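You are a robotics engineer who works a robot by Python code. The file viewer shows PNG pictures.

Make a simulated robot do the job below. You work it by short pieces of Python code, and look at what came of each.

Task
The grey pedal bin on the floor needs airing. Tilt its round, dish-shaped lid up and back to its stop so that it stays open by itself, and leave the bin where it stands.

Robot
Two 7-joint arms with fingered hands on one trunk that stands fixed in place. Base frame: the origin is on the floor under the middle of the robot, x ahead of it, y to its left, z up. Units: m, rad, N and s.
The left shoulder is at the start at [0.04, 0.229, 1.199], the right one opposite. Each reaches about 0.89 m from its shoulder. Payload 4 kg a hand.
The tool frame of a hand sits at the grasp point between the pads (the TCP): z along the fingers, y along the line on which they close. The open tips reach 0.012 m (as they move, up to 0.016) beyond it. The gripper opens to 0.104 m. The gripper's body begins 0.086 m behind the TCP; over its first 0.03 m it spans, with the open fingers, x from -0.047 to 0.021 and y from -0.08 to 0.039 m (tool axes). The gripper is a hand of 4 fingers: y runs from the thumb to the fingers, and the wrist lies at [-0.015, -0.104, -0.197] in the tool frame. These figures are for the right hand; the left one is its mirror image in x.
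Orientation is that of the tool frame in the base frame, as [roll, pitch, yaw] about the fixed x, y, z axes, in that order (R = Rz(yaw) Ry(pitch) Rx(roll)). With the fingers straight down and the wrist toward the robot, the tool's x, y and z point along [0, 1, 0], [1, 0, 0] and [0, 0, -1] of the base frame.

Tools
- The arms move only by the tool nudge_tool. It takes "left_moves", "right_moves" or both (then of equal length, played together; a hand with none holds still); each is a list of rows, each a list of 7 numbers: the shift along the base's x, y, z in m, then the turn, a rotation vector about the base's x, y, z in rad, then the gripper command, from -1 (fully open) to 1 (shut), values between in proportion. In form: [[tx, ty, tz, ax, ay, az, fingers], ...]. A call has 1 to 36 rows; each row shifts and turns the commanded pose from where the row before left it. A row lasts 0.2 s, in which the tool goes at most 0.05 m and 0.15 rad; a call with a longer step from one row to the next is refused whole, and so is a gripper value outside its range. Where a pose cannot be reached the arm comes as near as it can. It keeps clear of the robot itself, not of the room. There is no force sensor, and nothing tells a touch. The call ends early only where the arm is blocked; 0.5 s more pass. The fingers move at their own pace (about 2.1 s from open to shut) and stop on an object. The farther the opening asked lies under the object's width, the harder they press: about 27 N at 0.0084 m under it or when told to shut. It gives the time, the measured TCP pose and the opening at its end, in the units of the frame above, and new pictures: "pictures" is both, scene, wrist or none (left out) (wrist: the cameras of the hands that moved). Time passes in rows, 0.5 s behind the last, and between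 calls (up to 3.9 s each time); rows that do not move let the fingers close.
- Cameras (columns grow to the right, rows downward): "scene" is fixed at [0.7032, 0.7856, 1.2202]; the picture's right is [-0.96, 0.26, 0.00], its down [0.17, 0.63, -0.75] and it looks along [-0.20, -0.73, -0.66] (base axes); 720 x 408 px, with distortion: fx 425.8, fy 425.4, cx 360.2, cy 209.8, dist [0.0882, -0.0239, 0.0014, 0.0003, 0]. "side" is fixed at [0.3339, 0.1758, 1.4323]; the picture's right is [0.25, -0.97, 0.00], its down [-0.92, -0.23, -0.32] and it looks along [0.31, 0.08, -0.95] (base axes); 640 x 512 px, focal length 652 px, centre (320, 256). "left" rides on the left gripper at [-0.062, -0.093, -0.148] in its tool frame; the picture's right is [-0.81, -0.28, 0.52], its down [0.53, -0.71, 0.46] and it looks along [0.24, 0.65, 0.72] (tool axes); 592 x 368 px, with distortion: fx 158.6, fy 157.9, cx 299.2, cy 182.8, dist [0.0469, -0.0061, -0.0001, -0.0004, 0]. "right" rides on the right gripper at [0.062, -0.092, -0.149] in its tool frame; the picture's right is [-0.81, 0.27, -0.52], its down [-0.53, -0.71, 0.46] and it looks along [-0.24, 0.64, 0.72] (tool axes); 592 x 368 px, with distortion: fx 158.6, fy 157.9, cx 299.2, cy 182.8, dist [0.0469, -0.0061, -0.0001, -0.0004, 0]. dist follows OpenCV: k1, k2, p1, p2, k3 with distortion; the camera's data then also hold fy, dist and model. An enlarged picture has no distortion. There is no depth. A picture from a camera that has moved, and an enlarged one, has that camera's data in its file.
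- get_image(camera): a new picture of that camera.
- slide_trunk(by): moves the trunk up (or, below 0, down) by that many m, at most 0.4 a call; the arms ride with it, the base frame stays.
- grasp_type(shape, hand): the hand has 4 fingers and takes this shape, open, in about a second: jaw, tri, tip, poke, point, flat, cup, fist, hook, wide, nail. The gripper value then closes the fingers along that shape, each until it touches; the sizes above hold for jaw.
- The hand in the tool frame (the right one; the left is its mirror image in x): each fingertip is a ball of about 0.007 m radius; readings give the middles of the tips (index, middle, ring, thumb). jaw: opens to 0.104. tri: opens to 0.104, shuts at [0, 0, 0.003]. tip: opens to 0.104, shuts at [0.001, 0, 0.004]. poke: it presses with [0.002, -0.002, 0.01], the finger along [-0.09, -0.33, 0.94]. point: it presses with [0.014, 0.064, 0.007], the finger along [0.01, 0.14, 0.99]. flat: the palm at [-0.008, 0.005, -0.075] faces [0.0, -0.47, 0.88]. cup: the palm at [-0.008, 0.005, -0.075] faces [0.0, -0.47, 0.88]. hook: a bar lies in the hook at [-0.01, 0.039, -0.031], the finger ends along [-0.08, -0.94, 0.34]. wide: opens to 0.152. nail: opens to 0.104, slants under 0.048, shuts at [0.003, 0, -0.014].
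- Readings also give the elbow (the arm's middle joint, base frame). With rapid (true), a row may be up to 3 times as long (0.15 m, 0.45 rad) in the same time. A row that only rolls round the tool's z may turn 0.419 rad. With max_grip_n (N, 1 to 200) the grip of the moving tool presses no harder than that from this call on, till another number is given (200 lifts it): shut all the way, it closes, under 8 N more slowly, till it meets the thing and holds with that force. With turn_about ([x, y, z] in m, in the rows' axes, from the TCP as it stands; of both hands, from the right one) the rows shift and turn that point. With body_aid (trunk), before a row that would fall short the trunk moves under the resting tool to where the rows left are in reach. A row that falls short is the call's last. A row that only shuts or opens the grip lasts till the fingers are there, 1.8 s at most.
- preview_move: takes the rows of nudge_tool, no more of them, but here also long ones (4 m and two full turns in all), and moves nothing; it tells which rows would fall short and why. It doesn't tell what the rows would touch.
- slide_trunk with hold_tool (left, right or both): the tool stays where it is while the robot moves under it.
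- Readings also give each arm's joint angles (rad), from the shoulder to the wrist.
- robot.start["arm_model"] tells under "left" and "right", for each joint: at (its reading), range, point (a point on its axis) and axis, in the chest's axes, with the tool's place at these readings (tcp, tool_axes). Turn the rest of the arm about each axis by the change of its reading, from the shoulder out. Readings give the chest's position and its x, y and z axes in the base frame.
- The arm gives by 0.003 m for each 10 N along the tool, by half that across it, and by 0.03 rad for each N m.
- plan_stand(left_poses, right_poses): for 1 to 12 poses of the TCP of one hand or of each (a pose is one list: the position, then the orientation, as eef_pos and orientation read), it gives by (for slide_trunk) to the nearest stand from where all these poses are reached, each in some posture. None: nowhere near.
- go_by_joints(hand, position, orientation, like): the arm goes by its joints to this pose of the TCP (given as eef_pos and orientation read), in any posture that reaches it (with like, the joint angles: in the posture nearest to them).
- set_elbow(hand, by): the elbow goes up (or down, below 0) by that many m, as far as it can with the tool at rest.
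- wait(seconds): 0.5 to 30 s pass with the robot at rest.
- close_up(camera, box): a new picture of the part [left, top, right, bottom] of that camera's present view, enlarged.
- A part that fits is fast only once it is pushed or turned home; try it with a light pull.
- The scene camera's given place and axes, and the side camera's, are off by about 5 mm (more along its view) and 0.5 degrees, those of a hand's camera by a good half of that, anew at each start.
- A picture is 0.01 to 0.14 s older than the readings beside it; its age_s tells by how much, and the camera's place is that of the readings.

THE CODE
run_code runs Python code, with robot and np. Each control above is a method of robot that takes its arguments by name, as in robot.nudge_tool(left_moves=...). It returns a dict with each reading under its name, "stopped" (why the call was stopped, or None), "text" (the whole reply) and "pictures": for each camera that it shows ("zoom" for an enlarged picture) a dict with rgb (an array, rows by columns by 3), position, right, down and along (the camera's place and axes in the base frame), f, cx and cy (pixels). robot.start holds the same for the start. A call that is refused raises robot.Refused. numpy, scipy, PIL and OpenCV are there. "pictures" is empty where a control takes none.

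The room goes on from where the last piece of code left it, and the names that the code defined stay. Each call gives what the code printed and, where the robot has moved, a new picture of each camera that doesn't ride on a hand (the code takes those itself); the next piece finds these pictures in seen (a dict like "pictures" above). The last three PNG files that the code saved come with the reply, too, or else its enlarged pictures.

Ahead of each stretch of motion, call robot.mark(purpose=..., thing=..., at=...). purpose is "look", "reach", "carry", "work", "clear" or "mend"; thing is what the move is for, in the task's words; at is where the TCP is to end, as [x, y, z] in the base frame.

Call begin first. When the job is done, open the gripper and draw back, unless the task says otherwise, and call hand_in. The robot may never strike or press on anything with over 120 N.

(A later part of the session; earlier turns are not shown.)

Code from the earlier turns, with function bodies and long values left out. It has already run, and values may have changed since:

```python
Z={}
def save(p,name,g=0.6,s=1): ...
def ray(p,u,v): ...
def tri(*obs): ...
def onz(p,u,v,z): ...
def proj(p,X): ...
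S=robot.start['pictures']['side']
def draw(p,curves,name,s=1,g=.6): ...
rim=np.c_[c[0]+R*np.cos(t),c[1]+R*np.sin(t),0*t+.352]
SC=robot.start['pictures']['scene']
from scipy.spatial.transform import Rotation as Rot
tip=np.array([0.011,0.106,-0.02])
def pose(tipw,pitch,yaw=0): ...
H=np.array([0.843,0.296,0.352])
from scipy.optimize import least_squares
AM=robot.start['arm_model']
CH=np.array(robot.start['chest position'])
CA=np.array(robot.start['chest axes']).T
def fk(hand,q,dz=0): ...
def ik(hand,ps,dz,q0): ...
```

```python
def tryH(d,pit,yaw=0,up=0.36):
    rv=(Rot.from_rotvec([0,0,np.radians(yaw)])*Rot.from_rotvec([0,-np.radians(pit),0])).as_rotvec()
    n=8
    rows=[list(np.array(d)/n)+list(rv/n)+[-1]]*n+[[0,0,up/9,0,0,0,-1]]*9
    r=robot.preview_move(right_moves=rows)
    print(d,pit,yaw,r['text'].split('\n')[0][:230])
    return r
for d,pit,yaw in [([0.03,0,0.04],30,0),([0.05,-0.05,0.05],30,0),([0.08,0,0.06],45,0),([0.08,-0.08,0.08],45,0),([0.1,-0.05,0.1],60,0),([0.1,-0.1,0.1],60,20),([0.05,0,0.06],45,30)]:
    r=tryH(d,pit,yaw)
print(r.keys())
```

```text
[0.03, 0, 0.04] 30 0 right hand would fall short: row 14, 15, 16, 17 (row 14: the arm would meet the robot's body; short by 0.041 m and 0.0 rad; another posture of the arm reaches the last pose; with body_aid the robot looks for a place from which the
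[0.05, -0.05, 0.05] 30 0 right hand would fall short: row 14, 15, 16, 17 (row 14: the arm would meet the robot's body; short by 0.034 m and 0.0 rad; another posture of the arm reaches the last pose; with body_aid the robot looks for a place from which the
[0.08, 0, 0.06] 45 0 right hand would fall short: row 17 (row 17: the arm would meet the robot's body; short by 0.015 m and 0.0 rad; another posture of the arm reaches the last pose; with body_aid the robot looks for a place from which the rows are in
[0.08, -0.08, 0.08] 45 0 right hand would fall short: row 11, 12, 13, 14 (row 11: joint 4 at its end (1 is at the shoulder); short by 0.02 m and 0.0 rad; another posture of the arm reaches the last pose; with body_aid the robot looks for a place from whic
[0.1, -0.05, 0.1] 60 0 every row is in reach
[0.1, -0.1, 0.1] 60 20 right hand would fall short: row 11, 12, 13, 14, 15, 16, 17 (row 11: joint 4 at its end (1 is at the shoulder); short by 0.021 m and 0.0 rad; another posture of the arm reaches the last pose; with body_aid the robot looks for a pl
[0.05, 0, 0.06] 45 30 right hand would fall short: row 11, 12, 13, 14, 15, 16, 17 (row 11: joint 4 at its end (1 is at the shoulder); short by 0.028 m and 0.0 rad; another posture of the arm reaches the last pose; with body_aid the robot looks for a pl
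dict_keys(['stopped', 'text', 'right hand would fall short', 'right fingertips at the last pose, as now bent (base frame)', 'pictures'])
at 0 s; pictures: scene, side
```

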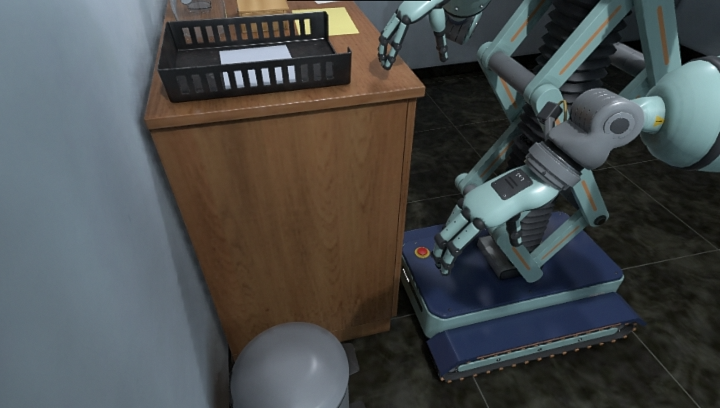

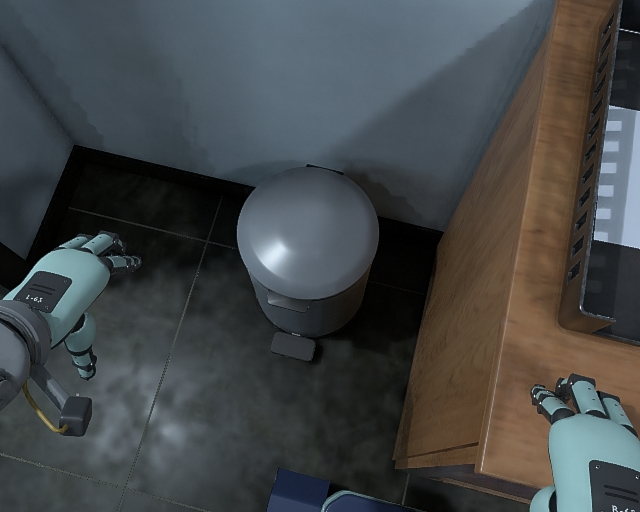

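```python
from scipy.interpolate import CubicSpline
def curve(W,n,ease=True):
    W=np.array(W,float);d=np.r_[0,np.cumsum(np.linalg.norm(np.diff(W[:,:3],axis=0),axis=1))];cs=CubicSpline(d/d[-1],W,bc_type='natural')
    v=np.ones(n)
    if ease: v[0]=v[-1]=.45;v[1]=v[-2]=.8
    s=np.r_[0,np.cumsum(v)]/v.sum()
    return cs(s)
def rows_from(C,g=-1):
    # C: x,y,z,pitch(deg),yaw(deg)
    Rs=[Rot.from_rotvec([0,0,np.radians(c[4])])*Rot.from_rotvec([0,-np.radians(c[3]),0]) for c in C]
    return [[float(x) for x in list(C[i+1,:3]-C[i,:3])+list((Rs[i+1]*Rs[i].inv()).as_rotvec())+[g]] for i in range(len(C)-1)]
p0=list(robot.start['right_eef_pos'])
cands={'a':[p0+[0,0],[0.375,-0.2,0.895,5,0],[0.29,-0.37,0.885,5,0],[0.225,-0.42,0.85,0,0]],
'b':[p0+[0,0],[0.385,-0.18,0.895,10,0],[0.32,-0.36,0.89,10,0],[0.225,-0.45,0.86,5,0]],
'c':[p0+[0,0],[0.36,-0.15,0.89,12,25],[0.29,-0.27,0.875,12,35],[0.24,-0.33,0.82,5,30]],
'd':[p0+[0,0],[0.34,-0.10,0.885,15,40],[0.28,-0.18,0.86,15,55],[0.24,-0.27,0.79,5,45]]}
for k,W in cands.items():
    C=curve(W,14);rw=rows_from(C)
    print(k,np.abs(np.linalg.norm(np.array(rw)[:,:3],axis=1)).max().round(3),robot.preview_move(right_moves=rw)['text'])
```

```text
a 0.041 right hand would fall short: row 5, 6, 7, 8, 9, 10, 11, 12, 13, 14 (row 5: joint 4 at its end (1 is at the shoulder); short by 0.011 m and 0.0 rad; another posture of the arm reaches the last pose; with body_aid the robot looks for a place from which the rows are in reach)
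right fingertips at the last pose, as now bent (base frame): [[0.282, -0.414, 0.848], [0.283, -0.431, 0.847], [0.283, -0.448, 0.85], [0.165, -0.42, 0.849]]
b 0.043 right hand would fall short: row 5, 6, 7, 8, 9, 10, 11, 12, 13, 14 (row 5: joint 4 at its end (1 is at the shoulder); short by 0.032 m and 0.017 rad; another posture of the arm reaches the last pose; with body_aid the robot looks for a place from which the rows are in reach)
right fingertips at the last pose, as now bent (base frame): [[0.282, -0.444, 0.862], [0.284, -0.461, 0.861], [0.283, -0.478, 0.865], [0.166, -0.45, 0.853]]
c 0.033 right hand would fall short: row 5, 6, 7, 8, 9, 10, 11, 12, 13 (row 5: joint 4 at its end (1 is at the shoulder); short by 0.033 m and 0.087 rad; another posture of the arm reaches the last pose; with body_aid the robot looks for a place from which the rows are in reach)
right fingertips at the last pose, as now bent (base frame): [[0.287, -0.296, 0.823], [0.296, -0.31, 0.822], [0.304, -0.325, 0.826], [0.189, -0.359, 0.813]]
d 0.028 right hand would fall short: row 4, 5, 6, 7, 8, 9, 10, 11, 12, 13, 14 (row 4: joint 4 at its end (1 is at the shoulder); short by 0.019 m and 0.105 rad; another posture of the arm reaches the last pose; with body_aid the robot looks for a place from which the rows are in reach)
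right fingertips at the last pose, as now bent (base frame): [[0.276, -0.225, 0.793], [0.289, -0.236, 0.792], [0.301, -0.248, 0.796], [0.198, -0.311, 0.784]]
at 0 s; pictures: scene, side
```

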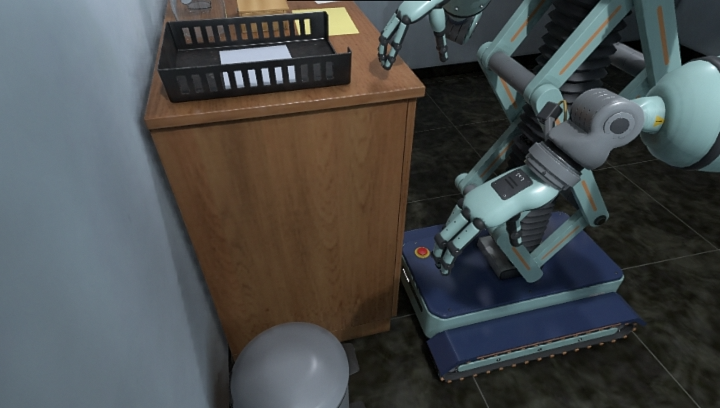

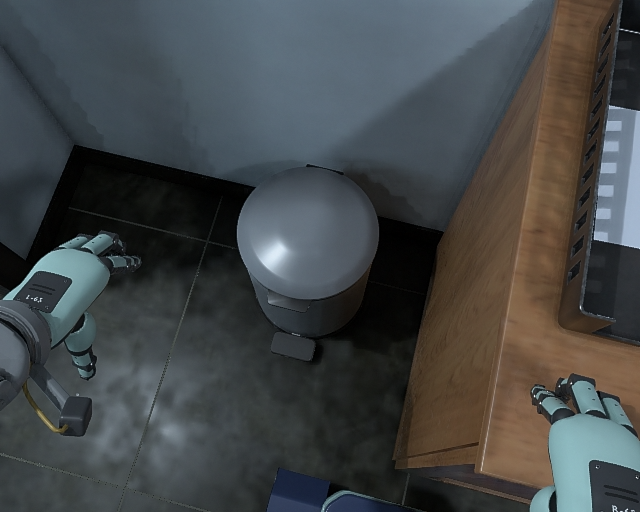

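```python
for q4 in (2.26,2.4,2.45,2.513):
    q=np.array(AM['right']['at']);q[3]=q4;p,Rm,pts=fk('right',q);print(q4,np.linalg.norm(pts[5]-pts[1]).round(3))
p,Rm,pts=fk('right',AM['right']['at']);WL=Rm.T@(pts[5]-p);print(WL)
SH=np.array([0.05,-0.229,1.195])
Rd=Rot.from_euler('xyz',[np.pi,0,np.pi/2])
def Rof(c): return Rot.from_rotvec([0,0,np.radians(c[4])])*Rot.from_rotvec([0,-np.radians(c[3]),0])*Rd
def info(C):
    for c in C:
        Rr=Rof(c);w=c[:3]+Rr.apply(WL)
        hp=c[:3]+Rr.apply([[0.024,0.074,0.011],[-0.047,0.074,0.011],[0,-0.068,0.011]])
        print(c.round(3),'wd',np.linalg.norm(w-SH).round(3),'maxx',hp[:,0].max().round(3),'minz',hp[:,2].min().round(3))
cands={'e':[p0+[0,0],[0.395,-0.2,0.89,0,0],[0.33,-0.40,0.885,0,0],[0.225,-0.48,0.83,0,0]],
'f':[p0+[0,0],[0.40,-0.2,0.89,3,0],[0.33,-0.41,0.885,0,0],[0.27,-0.46,0.86,0,0],[0.225,-0.47,0.80,0,0]],
'g':[p0+[0,0],[0.29,-0.02,0.875,10,0],[0.24,-0.12,0.80,5,0],[0.225,-0.28,0.74,0,0]],
'h':[p0+[0,0],[0.29,0.0,0.88,20,0],[0.24,-0.08,0.80,15,0],[0.225,-0.28,0.74,0,0]],
'i':[p0+[0,0],[0.30,0.03,0.88,15,30],[0.25,-0.06,0.80,10,30],[0.225,-0.28,0.74,0,0]],
}
for k,W in cands.items():
    C=curve(W,16);rw=rows_from(C)
    print(k,np.abs(np.linalg.norm(np.array(rw)[:,:3],axis=1)).max().round(3),robot.preview_move(right_moves=rw)['text'].split('\n')[0][:200])
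    if k in 'fg':info(C)
```

```text
2.26 0.338
2.4 0.297
2.45 0.282
2.513 0.263
[-0.01496811 -0.10440707 -0.19723798]
e 0.041 every row is in reach
f 0.043 every row is in reach
[0.382 0.015 0.889 0.    0.   ] wd 0.341 maxx 0.456 minz 0.878
[ 0.385 -0.003  0.889  0.42   0.   ] wd 0.33 maxx 0.459 minz 0.878
[ 0.389 -0.036  0.889  1.143  0.   ] wd 0.312 maxx 0.464 minz 0.877
[ 0.394 -0.076  0.889  1.954  0.   ] wd 0.293 maxx 0.469 minz 0.876
[ 0.398 -0.117  0.889  2.587  0.   ] wd 0.278 maxx 0.473 minz 0.875
[ 0.4   -0.158  0.889  2.962  0.   ] wd 0.268 maxx 0.475 minz 0.875
[ 0.4   -0.2    0.89   3.001  0.   ] wd 0.262 maxx 0.474 minz 0.875
[ 0.397 -0.241  0.891  2.661  0.   ] wd 0.26 maxx 0.471 minz 0.877
[ 0.39  -0.283  0.892  2.054  0.   ] wd 0.263 maxx 0.464 minz 0.878
[ 0.379 -0.323  0.892  1.329  0.   ] wd 0.268 maxx 0.453 minz 0.879
[ 0.363 -0.361  0.89   0.635  0.   ] wd 0.275 maxx 0.437 minz 0.879
[ 0.341 -0.397  0.887  0.122  0.   ] wd 0.283 maxx 0.415 minz 0.876
[ 0.313 -0.428  0.881 -0.074  0.   ] wd 0.291 maxx 0.387 minz 0.87
[ 0.282 -0.453  0.868 -0.031  0.   ] wd 0.3 maxx 0.356 minz 0.857
[ 0.254 -0.466  0.844  0.021  0.   ] wd 0.312 maxx 0.328 minz 0.833
[ 0.235 -0.469  0.817  0.013  0.   ] wd 0.323 maxx 0.309 minz 0.806
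[ 0.225 -0.47   0.8   -0.     0.   ] wd 0.331 maxx 0.299 minz 0.789
g 0.03 right hand would fall short: row 5, 6, 7, 8, 9, 10, 11, 12, 13, 14, 15, 16 (row 5: the arm would meet the robot's body; short by 0.016 m and 0.0 rad; another posture of the arm reaches the last pose; 
[0.382 0.015 0.889 0.    0.   ] wd 0.341 maxx 0.456 minz 0.878
[0.369 0.011 0.889 1.657 0.   ] wd 0.327 maxx 0.443 minz 0.876
[0.346 0.005 0.888 4.484 0.   ] wd 0.306 maxx 0.421 minz 0.871
[ 3.20e-01 -4.00e-03  8.84e-01  7.52e+00  0.00e+00] wd 0.283 maxx 0.394 minz 0.864
[ 0.296 -0.016  0.878  9.612  0.   ] wd 0.267 maxx 0.371 minz 0.856
[ 0.278 -0.031  0.867 10.386  0.   ] wd 0.255 maxx 0.352 minz 0.844
[ 0.264 -0.049  0.853  9.942  0.   ] wd 0.246 maxx 0.338 minz 0.83
[ 0.253 -0.07   0.836  8.668  0.   ] wd 0.241 maxx 0.328 minz 0.815
[ 0.246 -0.093  0.818  6.955  0.   ] wd 0.238 maxx 0.321 minz 0.799
[ 0.241 -0.117  0.802  5.194  0.   ] wd 0.238 maxx 0.315 minz 0.785
[ 0.236 -0.142  0.788  3.724  0.   ] wd 0.239 maxx 0.311 minz 0.772
[ 0.233 -0.168  0.776  2.587  0.   ] wd 0.242 maxx 0.308 minz 0.762
[ 0.231 -0.194  0.765  1.72   0.   ] wd 0.247 maxx 0.305 minz 0.752
[ 0.228 -0.22   0.757  1.06   0.   ] wd 0.253 maxx 0.303 minz 0.744
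[ 0.227 -0.247  0.749  0.543  0.   ] wd 0.262 maxx 0.301 minz 0.737
[ 0.226 -0.268  0.743  0.189  0.   ] wd 0.27 maxx 0.3 minz 0.732
[ 0.225 -0.28   0.74   0.     0.   ] wd 0.275 maxx 0.299 minz 0.729
h 0.032 right hand would fall short: row 3, 4, 5, 6, 11, 12, 13, 14, 15, 16 (row 3: the arm would meet the robot's body; short by 0.007 m and 0.035 rad; another posture of the arm reaches the last pose; with 
i 0.035 right hand would fall short: row 4, 5, 6, 7, 8, 9, 10, 11, 12, 13, 14, 15, 16 (row 4: joint 4 at its end (1 is at the shoulder); short by 0.007 m and 0.035 rad; another posture of the arm reaches the
at 0 s; pictures: scene, side
```

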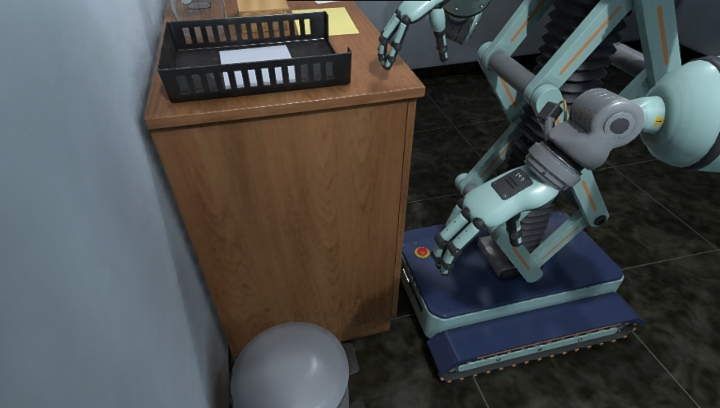

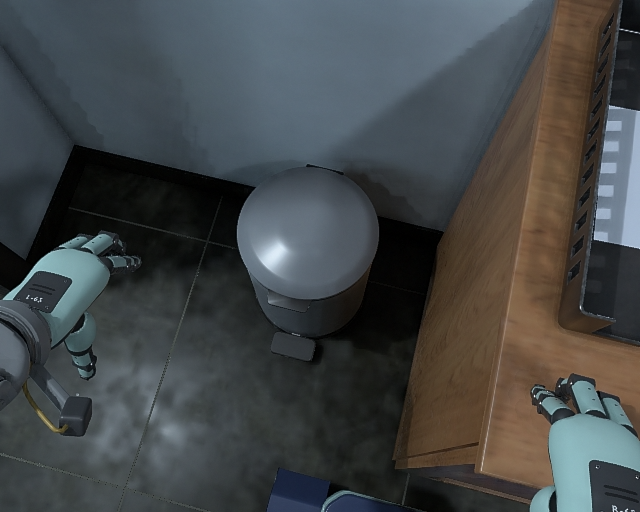

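```python
for n,uv in dict(tray=(350,84),note1=(359,33),note2=(345,7),box=(290,12),box2=(297,48),edge=(354,0),paper=(330,2)).items(): print(n,onz(SC,*uv,0.84).round(3))
Z['top']=robot.close_up(camera='scene',box=[220,0,440,110])['pictures']['zoom']
WR=[p0+[0,0],[0.40,-0.2,0.90,0,0],[0.33,-0.41,0.895,0,0],[0.225,-0.48,0.84,0,0]]
CR=curve(WR,15);info(CR)
draw(Z['top'],[np.c_[CR[:,0]+0.075,CR[:,1],0*CR[:,2]+0.84]],'a.png',2)
robot.mark(purpose='reach',thing='lid of the pedal bin',at=[0.43,0.425,0.786])
r=robot.grasp_type(shape='flat',hand='left');print(r['text'])
```

```text
tray [ 0.506 -0.015  0.84 ]
note1 [ 0.412 -0.291  0.84 ]
note2 [ 0.396 -0.504  0.84 ]
box [ 0.555 -0.498  0.84 ]
box2 [ 0.579 -0.232  0.84 ]
edge [ 0.354 -0.562  0.84 ]
paper [ 0.427 -0.561  0.84 ]
[0.382 0.015 0.889 0.    0.   ] wd 0.341 maxx 0.456 minz 0.878
[ 0.385 -0.004  0.89   0.     0.   ] wd 0.33 maxx 0.459 minz 0.879
[ 0.39  -0.037  0.891  0.     0.   ] wd 0.313 maxx 0.464 minz 0.88
[ 0.395 -0.079  0.893  0.     0.   ] wd 0.296 maxx 0.469 minz 0.882
[ 0.399 -0.121  0.895  0.     0.   ] wd 0.281 maxx 0.473 minz 0.884
[ 0.401 -0.164  0.898  0.     0.   ] wd 0.271 maxx 0.475 minz 0.887
[ 0.399 -0.208  0.901  0.     0.   ] wd 0.264 maxx 0.473 minz 0.89
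[ 0.395 -0.253  0.904  0.     0.   ] wd 0.261 maxx 0.469 minz 0.893
[ 0.386 -0.297  0.906  0.     0.   ] wd 0.262 maxx 0.46 minz 0.895
[ 0.372 -0.339  0.906  0.     0.   ] wd 0.267 maxx 0.446 minz 0.895
[ 0.354 -0.377  0.903  0.     0.   ] wd 0.274 maxx 0.428 minz 0.892
[ 0.33  -0.409  0.895  0.     0.   ] wd 0.282 maxx 0.404 minz 0.884
[ 0.302 -0.436  0.882  0.     0.   ] wd 0.29 maxx 0.376 minz 0.871
[ 0.269 -0.457  0.865  0.     0.   ] wd 0.3 maxx 0.343 minz 0.854
[ 0.241 -0.472  0.849  0.     0.   ] wd 0.31 maxx 0.315 minz 0.838
[ 0.225 -0.48   0.84   0.     0.   ] wd 0.317 maxx 0.299 minz 0.829
time: 0.9
left_eef_pos: [0.433, 0.4245, 0.7854]
left_orientation: [-3.141, -0.002, 1.568]
left_width: 0.0001
left_shape: flat
left_fingertips: [[-0.011, 0.0933, -0.0205], [0.0105, 0.1023, -0.0163], [0.0328, 0.0954, -0.0211], [-0.049, 0.0506, -0.0443]]
left_joint angles: [-0.323, 1.018, 0.047, 2.009, 0.702, -0.918, 0.436]
left_elbow: [0.0103, 0.5216, 1.0202]
right_eef_pos: [0.3831, 0.0148, 0.8898]
right_orientation: [-3.137, -0.002, 1.572]
right_width: 0.1034
right_shape: jaw
right_fingertips: [[0.0069, 0.0579, 0.0026], [-0.011, 0.059, 0.0045], [-0.0277, 0.0595, 0.0006], [-0.0001, -0.0587, 0.0017]]
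right_joint angles: [0.344, 0.044, -0.93, 2.26, -0.246, -2.023, 0.805]
right_elbow: [0.1753, -0.2215, 0.8777]
trunk travel left (down, up): [-0.404, 0.103]
chest position: [0.0162, -0.001, 1.1992]
chest axes: [[0.9999, 0.0, -0.0133], [0.0, 1.0, 0.0], [0.0133, 0.0, 0.9999]]
at 1 s; pictures: scene, side, a.png
```

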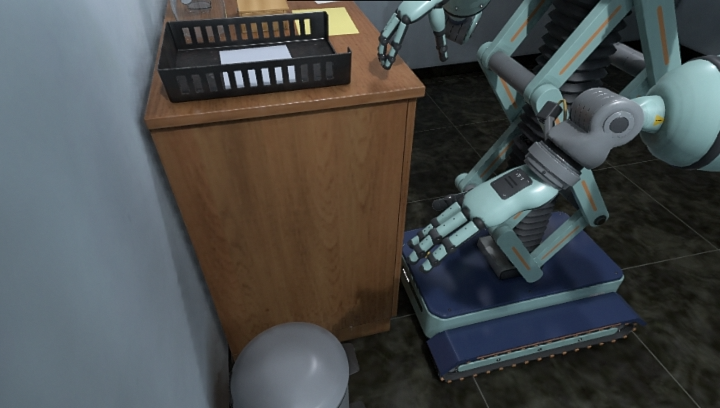

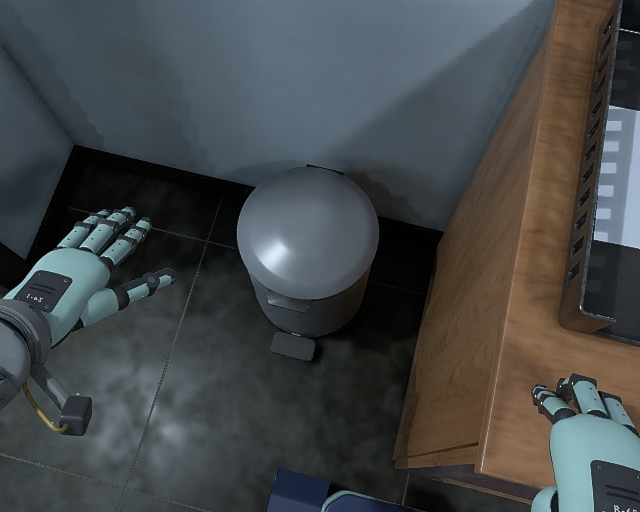

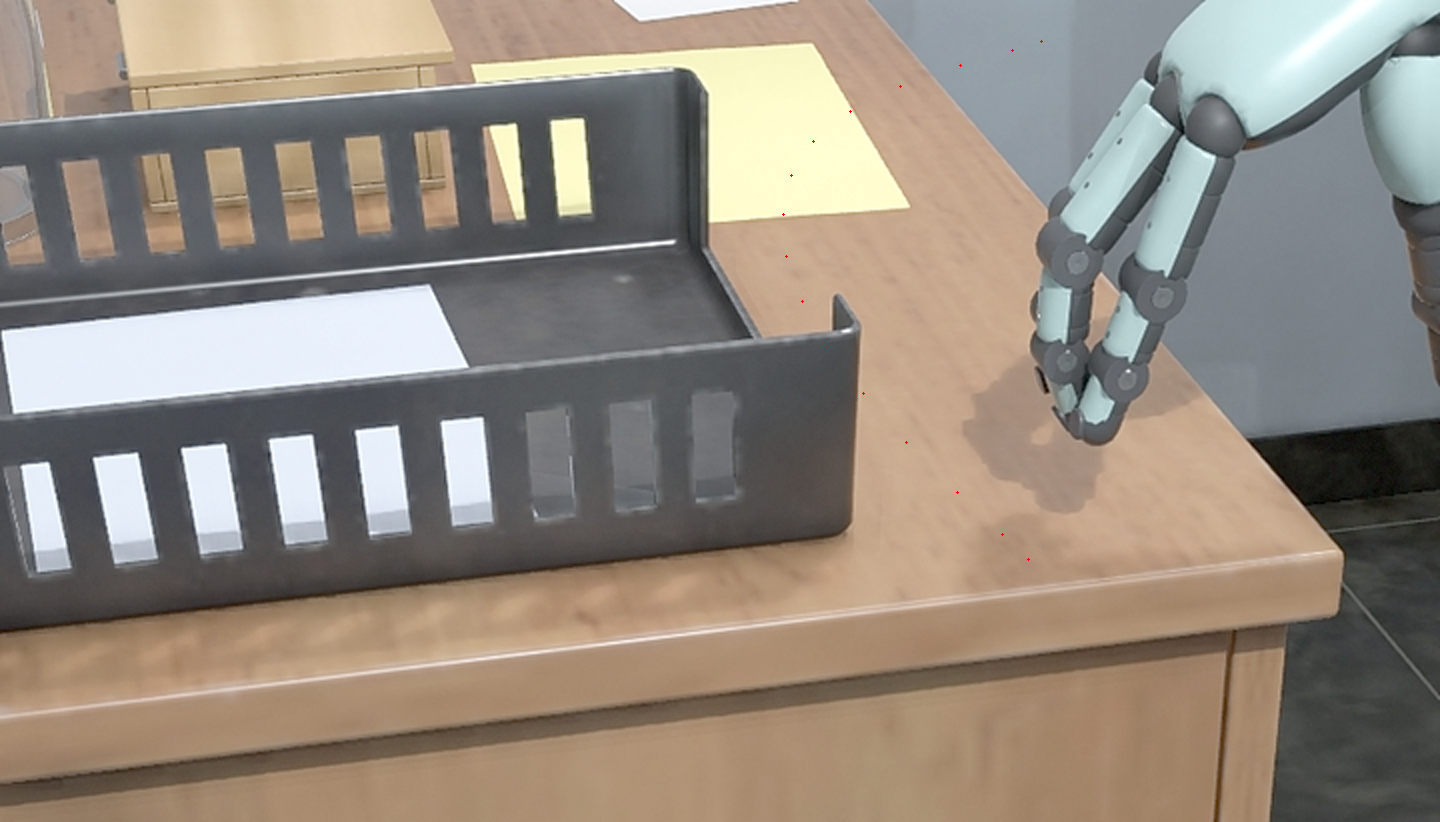

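```python
def tips(r,h='left'):
    return np.array(r[h+'_eef_pos'])+Rot.from_euler('xyz',r[h+'_orientation']).apply(r[h+'_fingertips'])
T=tips(r);print(T.round(4))
Z['f1']=robot.close_up(camera='scene',box=[395,190,515,280])['pictures']['zoom']
Z['f2']=robot.close_up(camera='side',box=[55,195,185,310])['pictures']['zoom']
draw(Z['f1'],[T],'a.png',2);draw(Z['f2'],[T],'b.png',2)
print(onz(S,600,333,0.84),onz(S,562,322,0.84))
```

```text
[[0.5263 0.4132 0.8058]
 [0.5353 0.4347 0.8017]
 [0.5285 0.457  0.8065]
 [0.4835 0.3753 0.8296]]
[ 0.51598181 -0.04391749  0.84      ] [ 0.51768169 -0.00864227  0.84      ]
at 1 s; pictures: a.png, b.png
```

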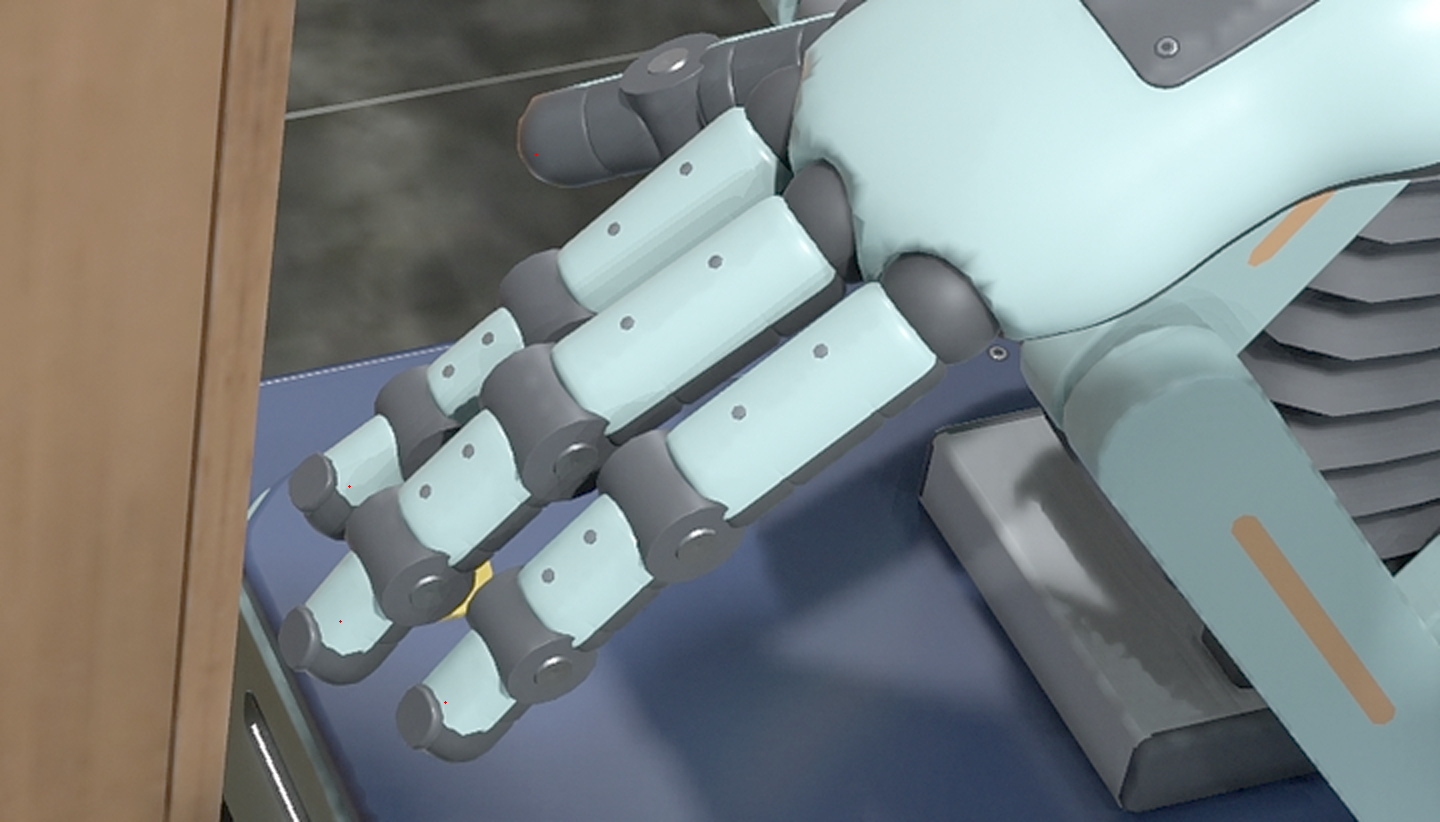

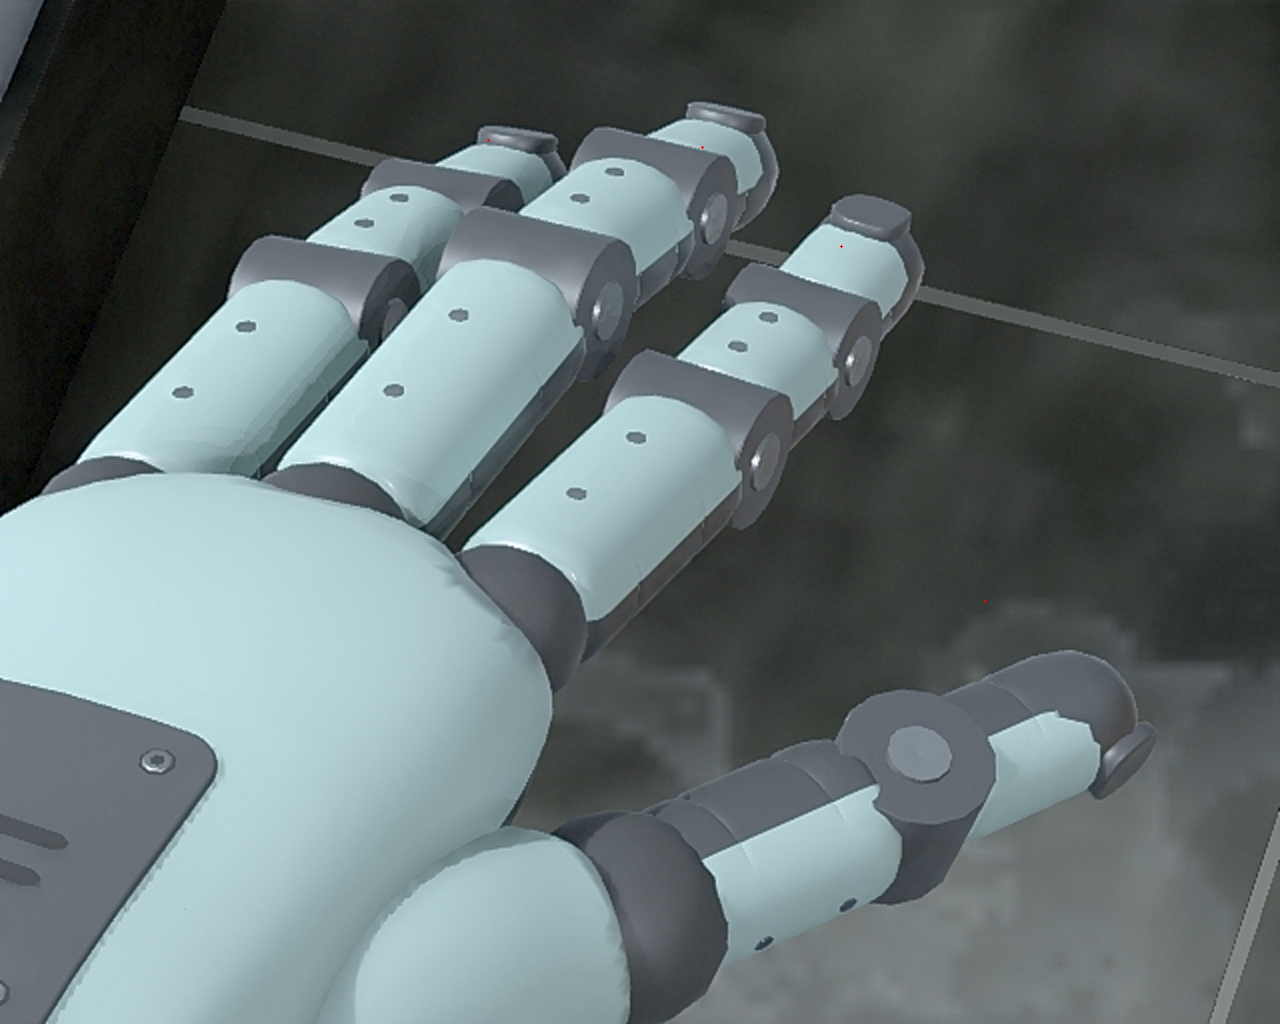

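```python
pts=[tri((Z['f1'],a_[0]/2,a_[1]/2),(Z['f2'],b_[0]/2,b_[1]/2)) for a_,b_ in [((715,262),(394,390)),((627,323),(459,315)),((468,451),(580,198)),((425,491),(614,171)),((297,636),(727,115))]]
for p_ in pts: print(p_)
P=np.array([p_[0] for p_ in pts]);d=np.diff(P,axis=0);print(np.degrees(np.arctan2(-d[:,2],d[:,0])))
tip=np.array(r['left_fingertips'][1])
l0=list(r['left_eef_pos']);p0=list(r['right_eef_pos'])
PIT=25
end=pose([0.53,0.296,0.33+0.35],PIT);print(np.round(end,3))
CL=curve([l0+[0,0],end[:3]+[PIT,0]],15)
WR=[p0+[0,0],[0.398,-0.2,0.895,0,0],[0.33,-0.41,0.89,0,0],[0.225,-0.48,0.83,0,0]]
CR=curve(WR,15)
print(robot.preview_move(left_moves=rows_from(CL),right_moves=rows_from(CR))['text'])
for dz in(-.3,-.35):
    q=np.array(AM['left']['at']);print(dz)
    for th,pit in [(0,25),(30,25),(60,20),(80,15),(100,15)]:
        q,e=ik('left',np.array(pose(H+0.25*np.array([-np.cos(np.radians(th)),0,np.sin(np.radians(th))]),pit)),dz,q);print('  ',q.round(2),round(e,4),fk('left',q,dz)[2][[3,5]].round(2).tolist())
```

```text
(array([0.4838, 0.4333, 0.8578]), [0.0006, 0.0006])
(array([0.4958, 0.4333, 0.8493]), [0.0006, 0.0006])
(array([0.5175, 0.4336, 0.8302]), [0.0006, 0.0006])
(array([0.5234, 0.4337, 0.8239]), [0.0005, 0.0005])
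(array([0.541, 0.434, 0.799]), [0.0003, 0.0003])
[35.31121344 41.35372879 46.87787745 54.74628677]
[0.444 0.286 0.622 2.705 0.    1.571]
every row is in reach
left fingertips at the last pose, as now bent (base frame): [[0.518, 0.275, 0.682], [0.529, 0.297, 0.681], [0.519, 0.318, 0.683], [0.469, 0.237, 0.686]]
right fingertips at the last pose, as now bent (base frame): [[0.282, -0.474, 0.827], [0.283, -0.491, 0.826], [0.283, -0.508, 0.83], [0.165, -0.48, 0.828]]
-0.3
   [-0.09  0.21 -0.06  1.33  0.15 -0.15  0.06] 0.0 [[0.04, 0.3, 0.56], [0.33, 0.3, 0.43]]
   [-0.07  0.24 -0.02  1.71  0.15 -0.55  0.1 ] 0.0 [[0.05, 0.31, 0.56], [0.36, 0.3, 0.55]]
   [ 0.26  0.27 -0.05  1.68  0.2  -0.93  0.1 ] 0.0 [[0.16, 0.32, 0.59], [0.46, 0.3, 0.67]]
   [ 0.57  0.24 -0.1   1.38  0.23 -1.03  0.05] 0.0 [[0.25, 0.31, 0.63], [0.55, 0.3, 0.72]]
   [ 0.89  0.18 -0.13  0.81  0.25 -0.79 -0.04] 0.0 [[0.32, 0.28, 0.71], [0.64, 0.3, 0.72]]
-0.35
   [-0.14  0.25 -0.06  1.54  0.08 -0.31  0.18] 0.0 [[0.02, 0.31, 0.51], [0.33, 0.3, 0.43]]
   [-0.07  0.31 -0.05  1.86  0.13 -0.7   0.2 ] 0.0 [[0.05, 0.33, 0.52], [0.36, 0.3, 0.55]]
   [ 0.32  0.34 -0.09  1.77  0.23 -1.06  0.17] 0.0 [[0.17, 0.34, 0.55], [0.46, 0.3, 0.67]]
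   [ 0.63  0.29 -0.14  1.45  0.26 -1.14  0.11] 0.0 [[0.26, 0.32, 0.6], [0.55, 0.3, 0.72]]
   [ 0.92  0.22 -0.18  0.93  0.27 -0.92  0.02] 0.0 [[0.33, 0.3, 0.67], [0.64, 0.3, 0.72]]
at 1 s; pictures: scene, side
```

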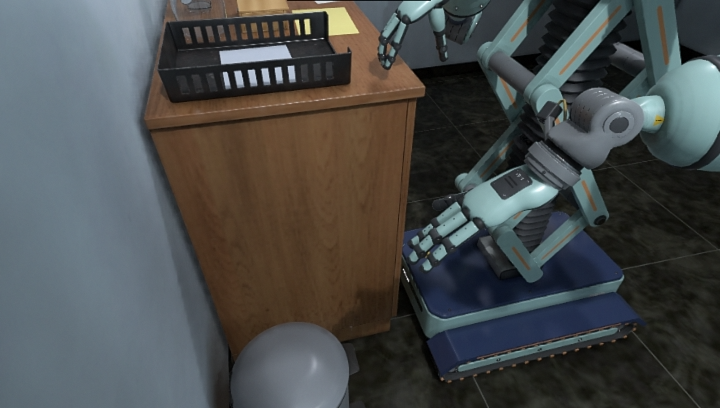

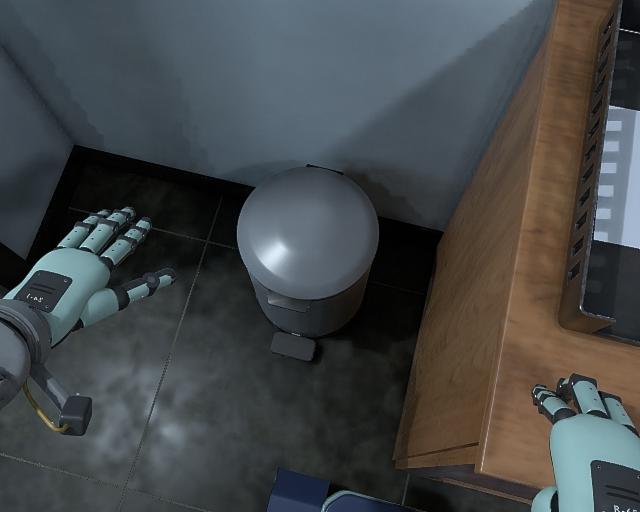

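```python
PIT=35;DZ=0.33
end=pose([0.535,0.296,0.335+DZ],PIT)
CL=curve([l0+[0,0],end[:3]+[PIT,0]],15)
pv=robot.preview_move(left_moves=rows_from(CL),right_moves=rows_from(CR));print(pv['text'])
assert pv['text'].startswith('every')
robot.mark(purpose='reach',thing='lid of the pedal bin',at=[float(x) for x in end[:3]])
r=robot.nudge_tool(left_moves=rows_from(CL),right_moves=rows_from(CR),pictures='wrist');print(r['text'])
print(tips(r).round(4),tips(r,'right').round(3))
save(r['pictures']['left'],'a.png',s=2);save(r['pictures']['right'],'b.png',s=2)
```

```text
every row is in reach
left fingertips at the last pose, as now bent (base frame): [[0.523, 0.275, 0.665], [0.533, 0.297, 0.666], [0.524, 0.318, 0.666], [0.474, 0.237, 0.66]]
right fingertips at the last pose, as now bent (base frame): [[0.282, -0.474, 0.827], [0.283, -0.491, 0.826], [0.283, -0.508, 0.83], [0.165, -0.48, 0.828]]
time: 5.0
left_eef_pos: [0.4583, 0.2861, 0.5937]
left_orientation: [2.534, -0.003, 1.569]
left_width: 0.0001
left_shape: flat
left_fingertips: [[-0.0115, 0.0928, -0.0214], [0.0103, 0.1067, -0.0197], [0.0309, 0.097, -0.0232], [-0.0417, 0.0567, -0.0469]]
left_joint angles: [-0.269, 0.162, 0.009, 1.391, -0.112, 0.145, 0.265]
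left_elbow: [-0.0183, 0.2837, 0.8643]
right_eef_pos: [0.2239, -0.4797, 0.8273]
right_orientation: [-3.137, 0.0, 1.572]
right_width: 0.1032
right_shape: jaw
right_fingertips: [[0.0069, 0.0579, 0.0026], [-0.011, 0.059, 0.0045], [-0.0277, 0.0595, 0.0006], [-0.0001, -0.0587, 0.0017]]
right_joint angles: [-0.899, 0.403, 0.906, 2.313, 1.079, -1.114, -0.304]
right_elbow: [-0.1883, -0.3872, 0.9932]
left joints allow a turn about the tool's z of: [5.061, -0.349]
right joints allow a turn about the tool's z of: [2.269, -6.109]
trunk travel left (down, up): [-0.404, 0.103]
chest position: [0.0157, -0.001, 1.1988]
chest axes: [[0.9999, 0.0, -0.0129], [0.0, 1.0, 0.0], [0.0129, 0.0, 0.9999]]
[[0.5223 0.2743 0.6642]
 [0.5347 0.296  0.6708]
 [0.5247 0.3167 0.6682]
 [0.478  0.2442 0.6645]] [[ 0.282 -0.473  0.824]
 [ 0.283 -0.491  0.823]
 [ 0.283 -0.507  0.826]
 [ 0.165 -0.48   0.826]]
at 5 s; pictures: scene, side, a.png, b.png
```

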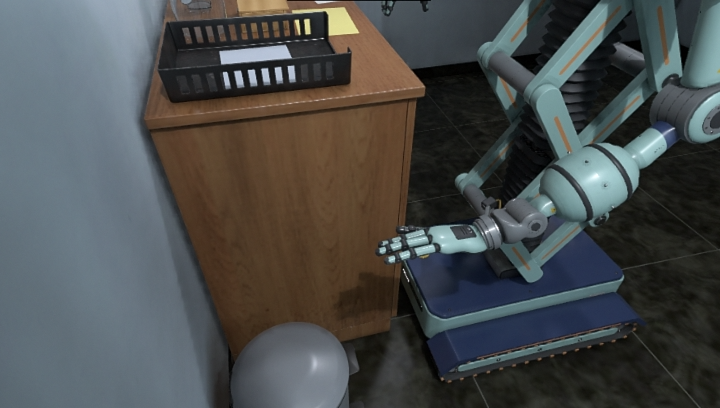

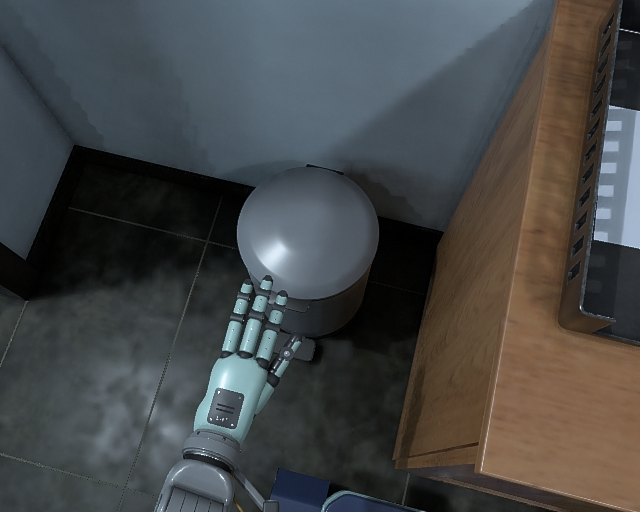

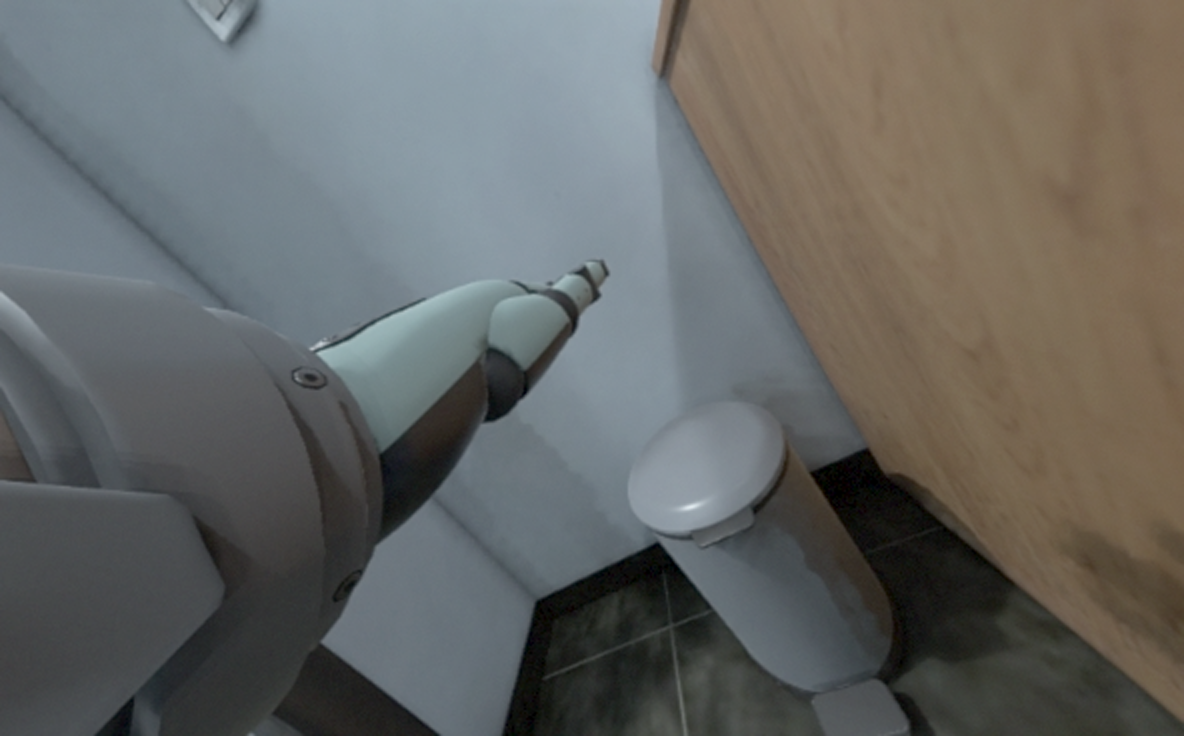

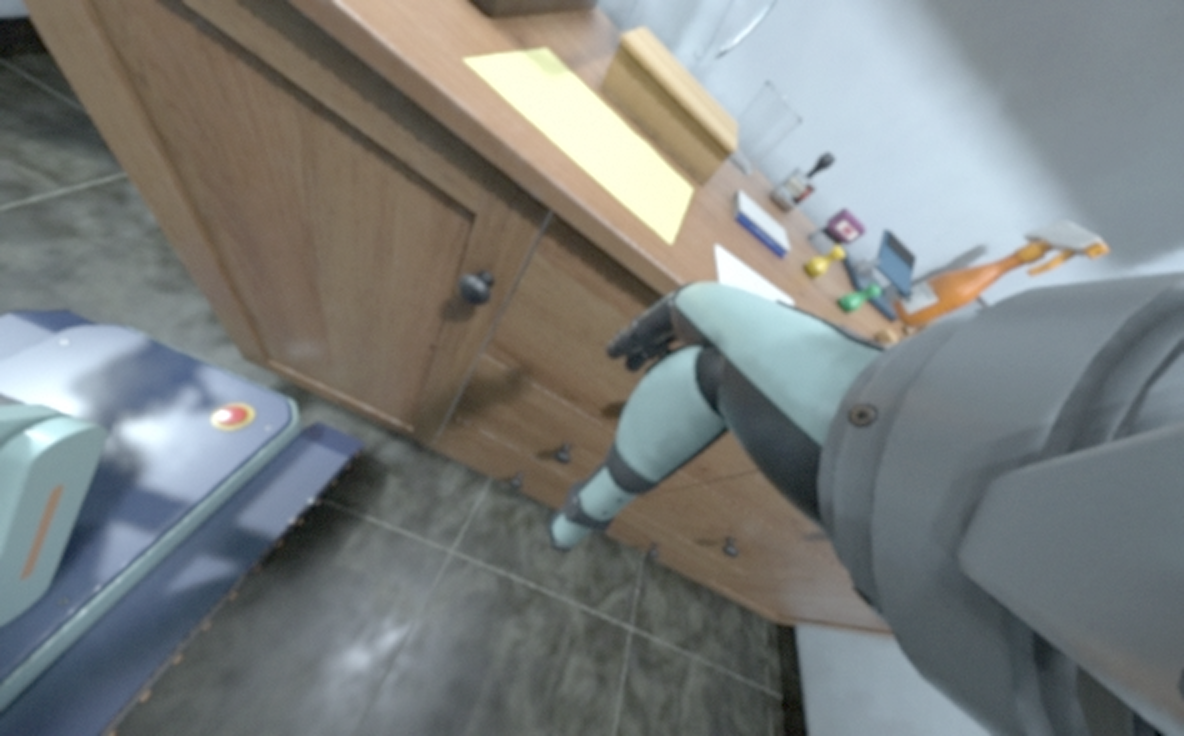

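```python
R1=r['pictures']['right'];L1=r['pictures']['left']
print('knob',tri((R1,238,144),(Z['right0'],383,319)))
print('knob2',tri((R1,281,227),(Z['right0'],366,329)))
Z['l1']=robot.close_up(camera='left',box=[305,190,405,290])['pictures']['zoom'];save(Z['l1'],'a.png',s=2)
tab=np.array([[0.579,0.331,0.349],[0.579,0.263,0.349],[0.604,0.335,0.349],[0.604,0.258,0.349]])
draw(Z['l1'],[tab,rim],'a.png',2)
```

```text
knob (array([ 0.3657, -0.3519,  0.7079]), [0.0011, 0.0011])
knob2 (array([ 0.3679, -0.5893,  0.4492]), [0.0022, 0.0022])
at 5 s; pictures: a.png
```

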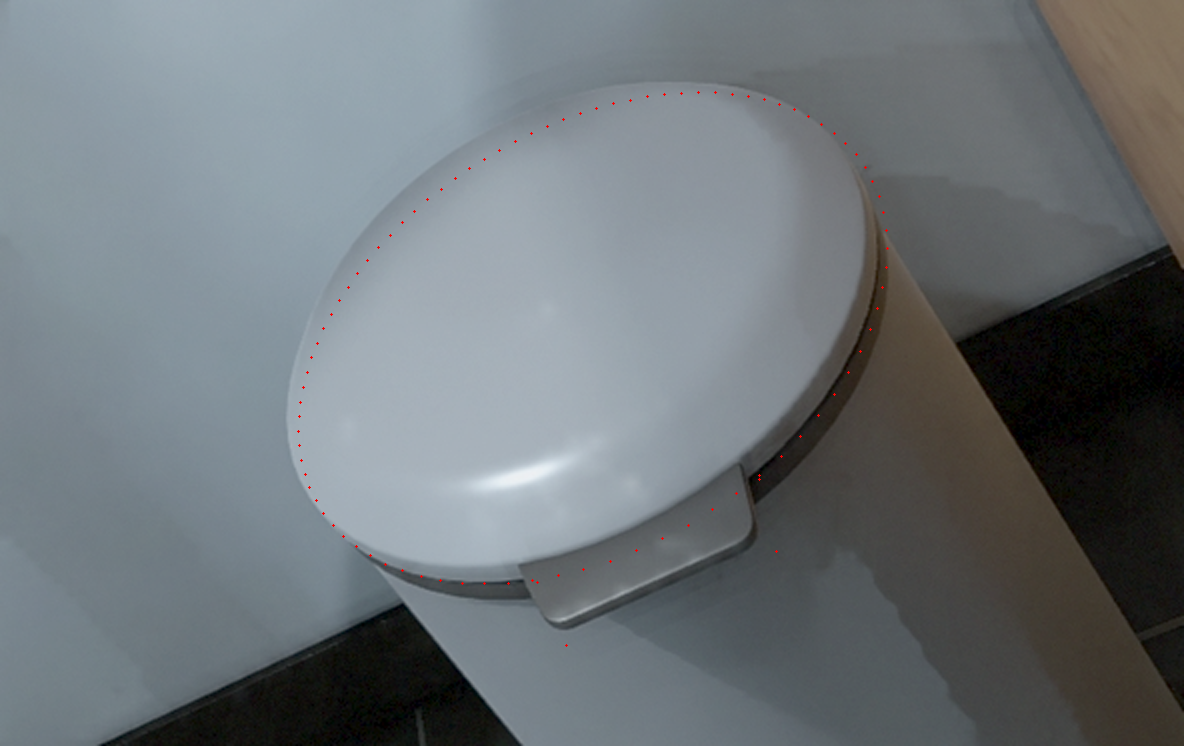

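```python
print('y+',tri((Z['l1'],555/2,631/2),(Z['left_z'],618/2,499/2)),tri((Z['l1'],555/2,631/2),(Z['side_tab'],141,165),(Z['scene_tab'],474,205)))
print('y-',tri((Z['l1'],759/2,537/2),(Z['left_z'],738/2,433/2)),tri((Z['l1'],759/2,537/2),(Z['side_tab'],359,218),(Z['scene_tab'],432,47)))
robot.mark(purpose='reach',thing='lid of the pedal bin',at=[0.458,0.286,0.259])
r=robot.slide_trunk(by=-0.335);print(r['text']);print(tips(r).round(4))
L2=robot.get_image(camera='left')['pictures']['left']
draw(L2,[tab,rim,tips(r)],'a.png',2)
Z['s2']=robot.close_up(camera='side',box=[235,270,345,365])['pictures']['zoom'];draw(Z['s2'],[tab,tips(r)],'b.png',2)
Z['c2']=robot.close_up(camera='scene',box=[310,325,430,400])['pictures']['zoom'];draw(Z['c2'],[tab,tips(r)],'c.png',2)
```

```text
y+ (array([0.5774, 0.3304, 0.3568]), [0.0001, 0.0001]) (array([0.5792, 0.3317, 0.3518]), [0.002, 0.0026, 0.0015])
y- (array([0.5774, 0.2643, 0.3575]), [0.0001, 0.0001]) (array([0.5785, 0.2645, 0.3536]), [0.0018, 0.0022, 0.0014])
time: 9.6
left_eef_pos: [0.4574, 0.2859, 0.259]
left_orientation: [2.536, -0.005, 1.567]
left_width: 0.0001
left_shape: flat
left_fingertips: [[-0.0115, 0.0928, -0.0214], [0.0103, 0.1067, -0.0197], [0.0309, 0.097, -0.0232], [-0.0417, 0.0567, -0.0469]]
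left_joint angles: [-0.253, 0.157, 0.01, 1.368, -0.126, 0.154, 0.276]
left_elbow: [-0.0143, 0.2815, 0.5291]
right_eef_pos: [0.222, -0.4787, 0.4941]
right_orientation: [-3.137, 0.0, 1.572]
right_width: 0.1032
right_shape: jaw
right_fingertips: [[0.0069, 0.0579, 0.0026], [-0.011, 0.059, 0.0045], [-0.0277, 0.0595, 0.0006], [-0.0001, -0.0587, 0.0017]]
right_joint angles: [-0.878, 0.401, 0.895, 2.304, 1.066, -1.122, -0.305]
right_elbow: [-0.1832, -0.3835, 0.6543]
trunk travel left (down, up): [-0.069, 0.438]
chest position: [0.0113, 0.0001, 0.8655]
chest axes: [[0.9999, 0.0, -0.0128], [0.0, 1.0, 0.0001], [0.0128, -0.0001, 0.9999]]
[[0.5215 0.2738 0.3294]
 [0.5339 0.2955 0.336 ]
 [0.5241 0.3162 0.3334]
 [0.4772 0.2438 0.3296]]
at 10 s; pictures: scene, side, a.png, b.png, c.png
```

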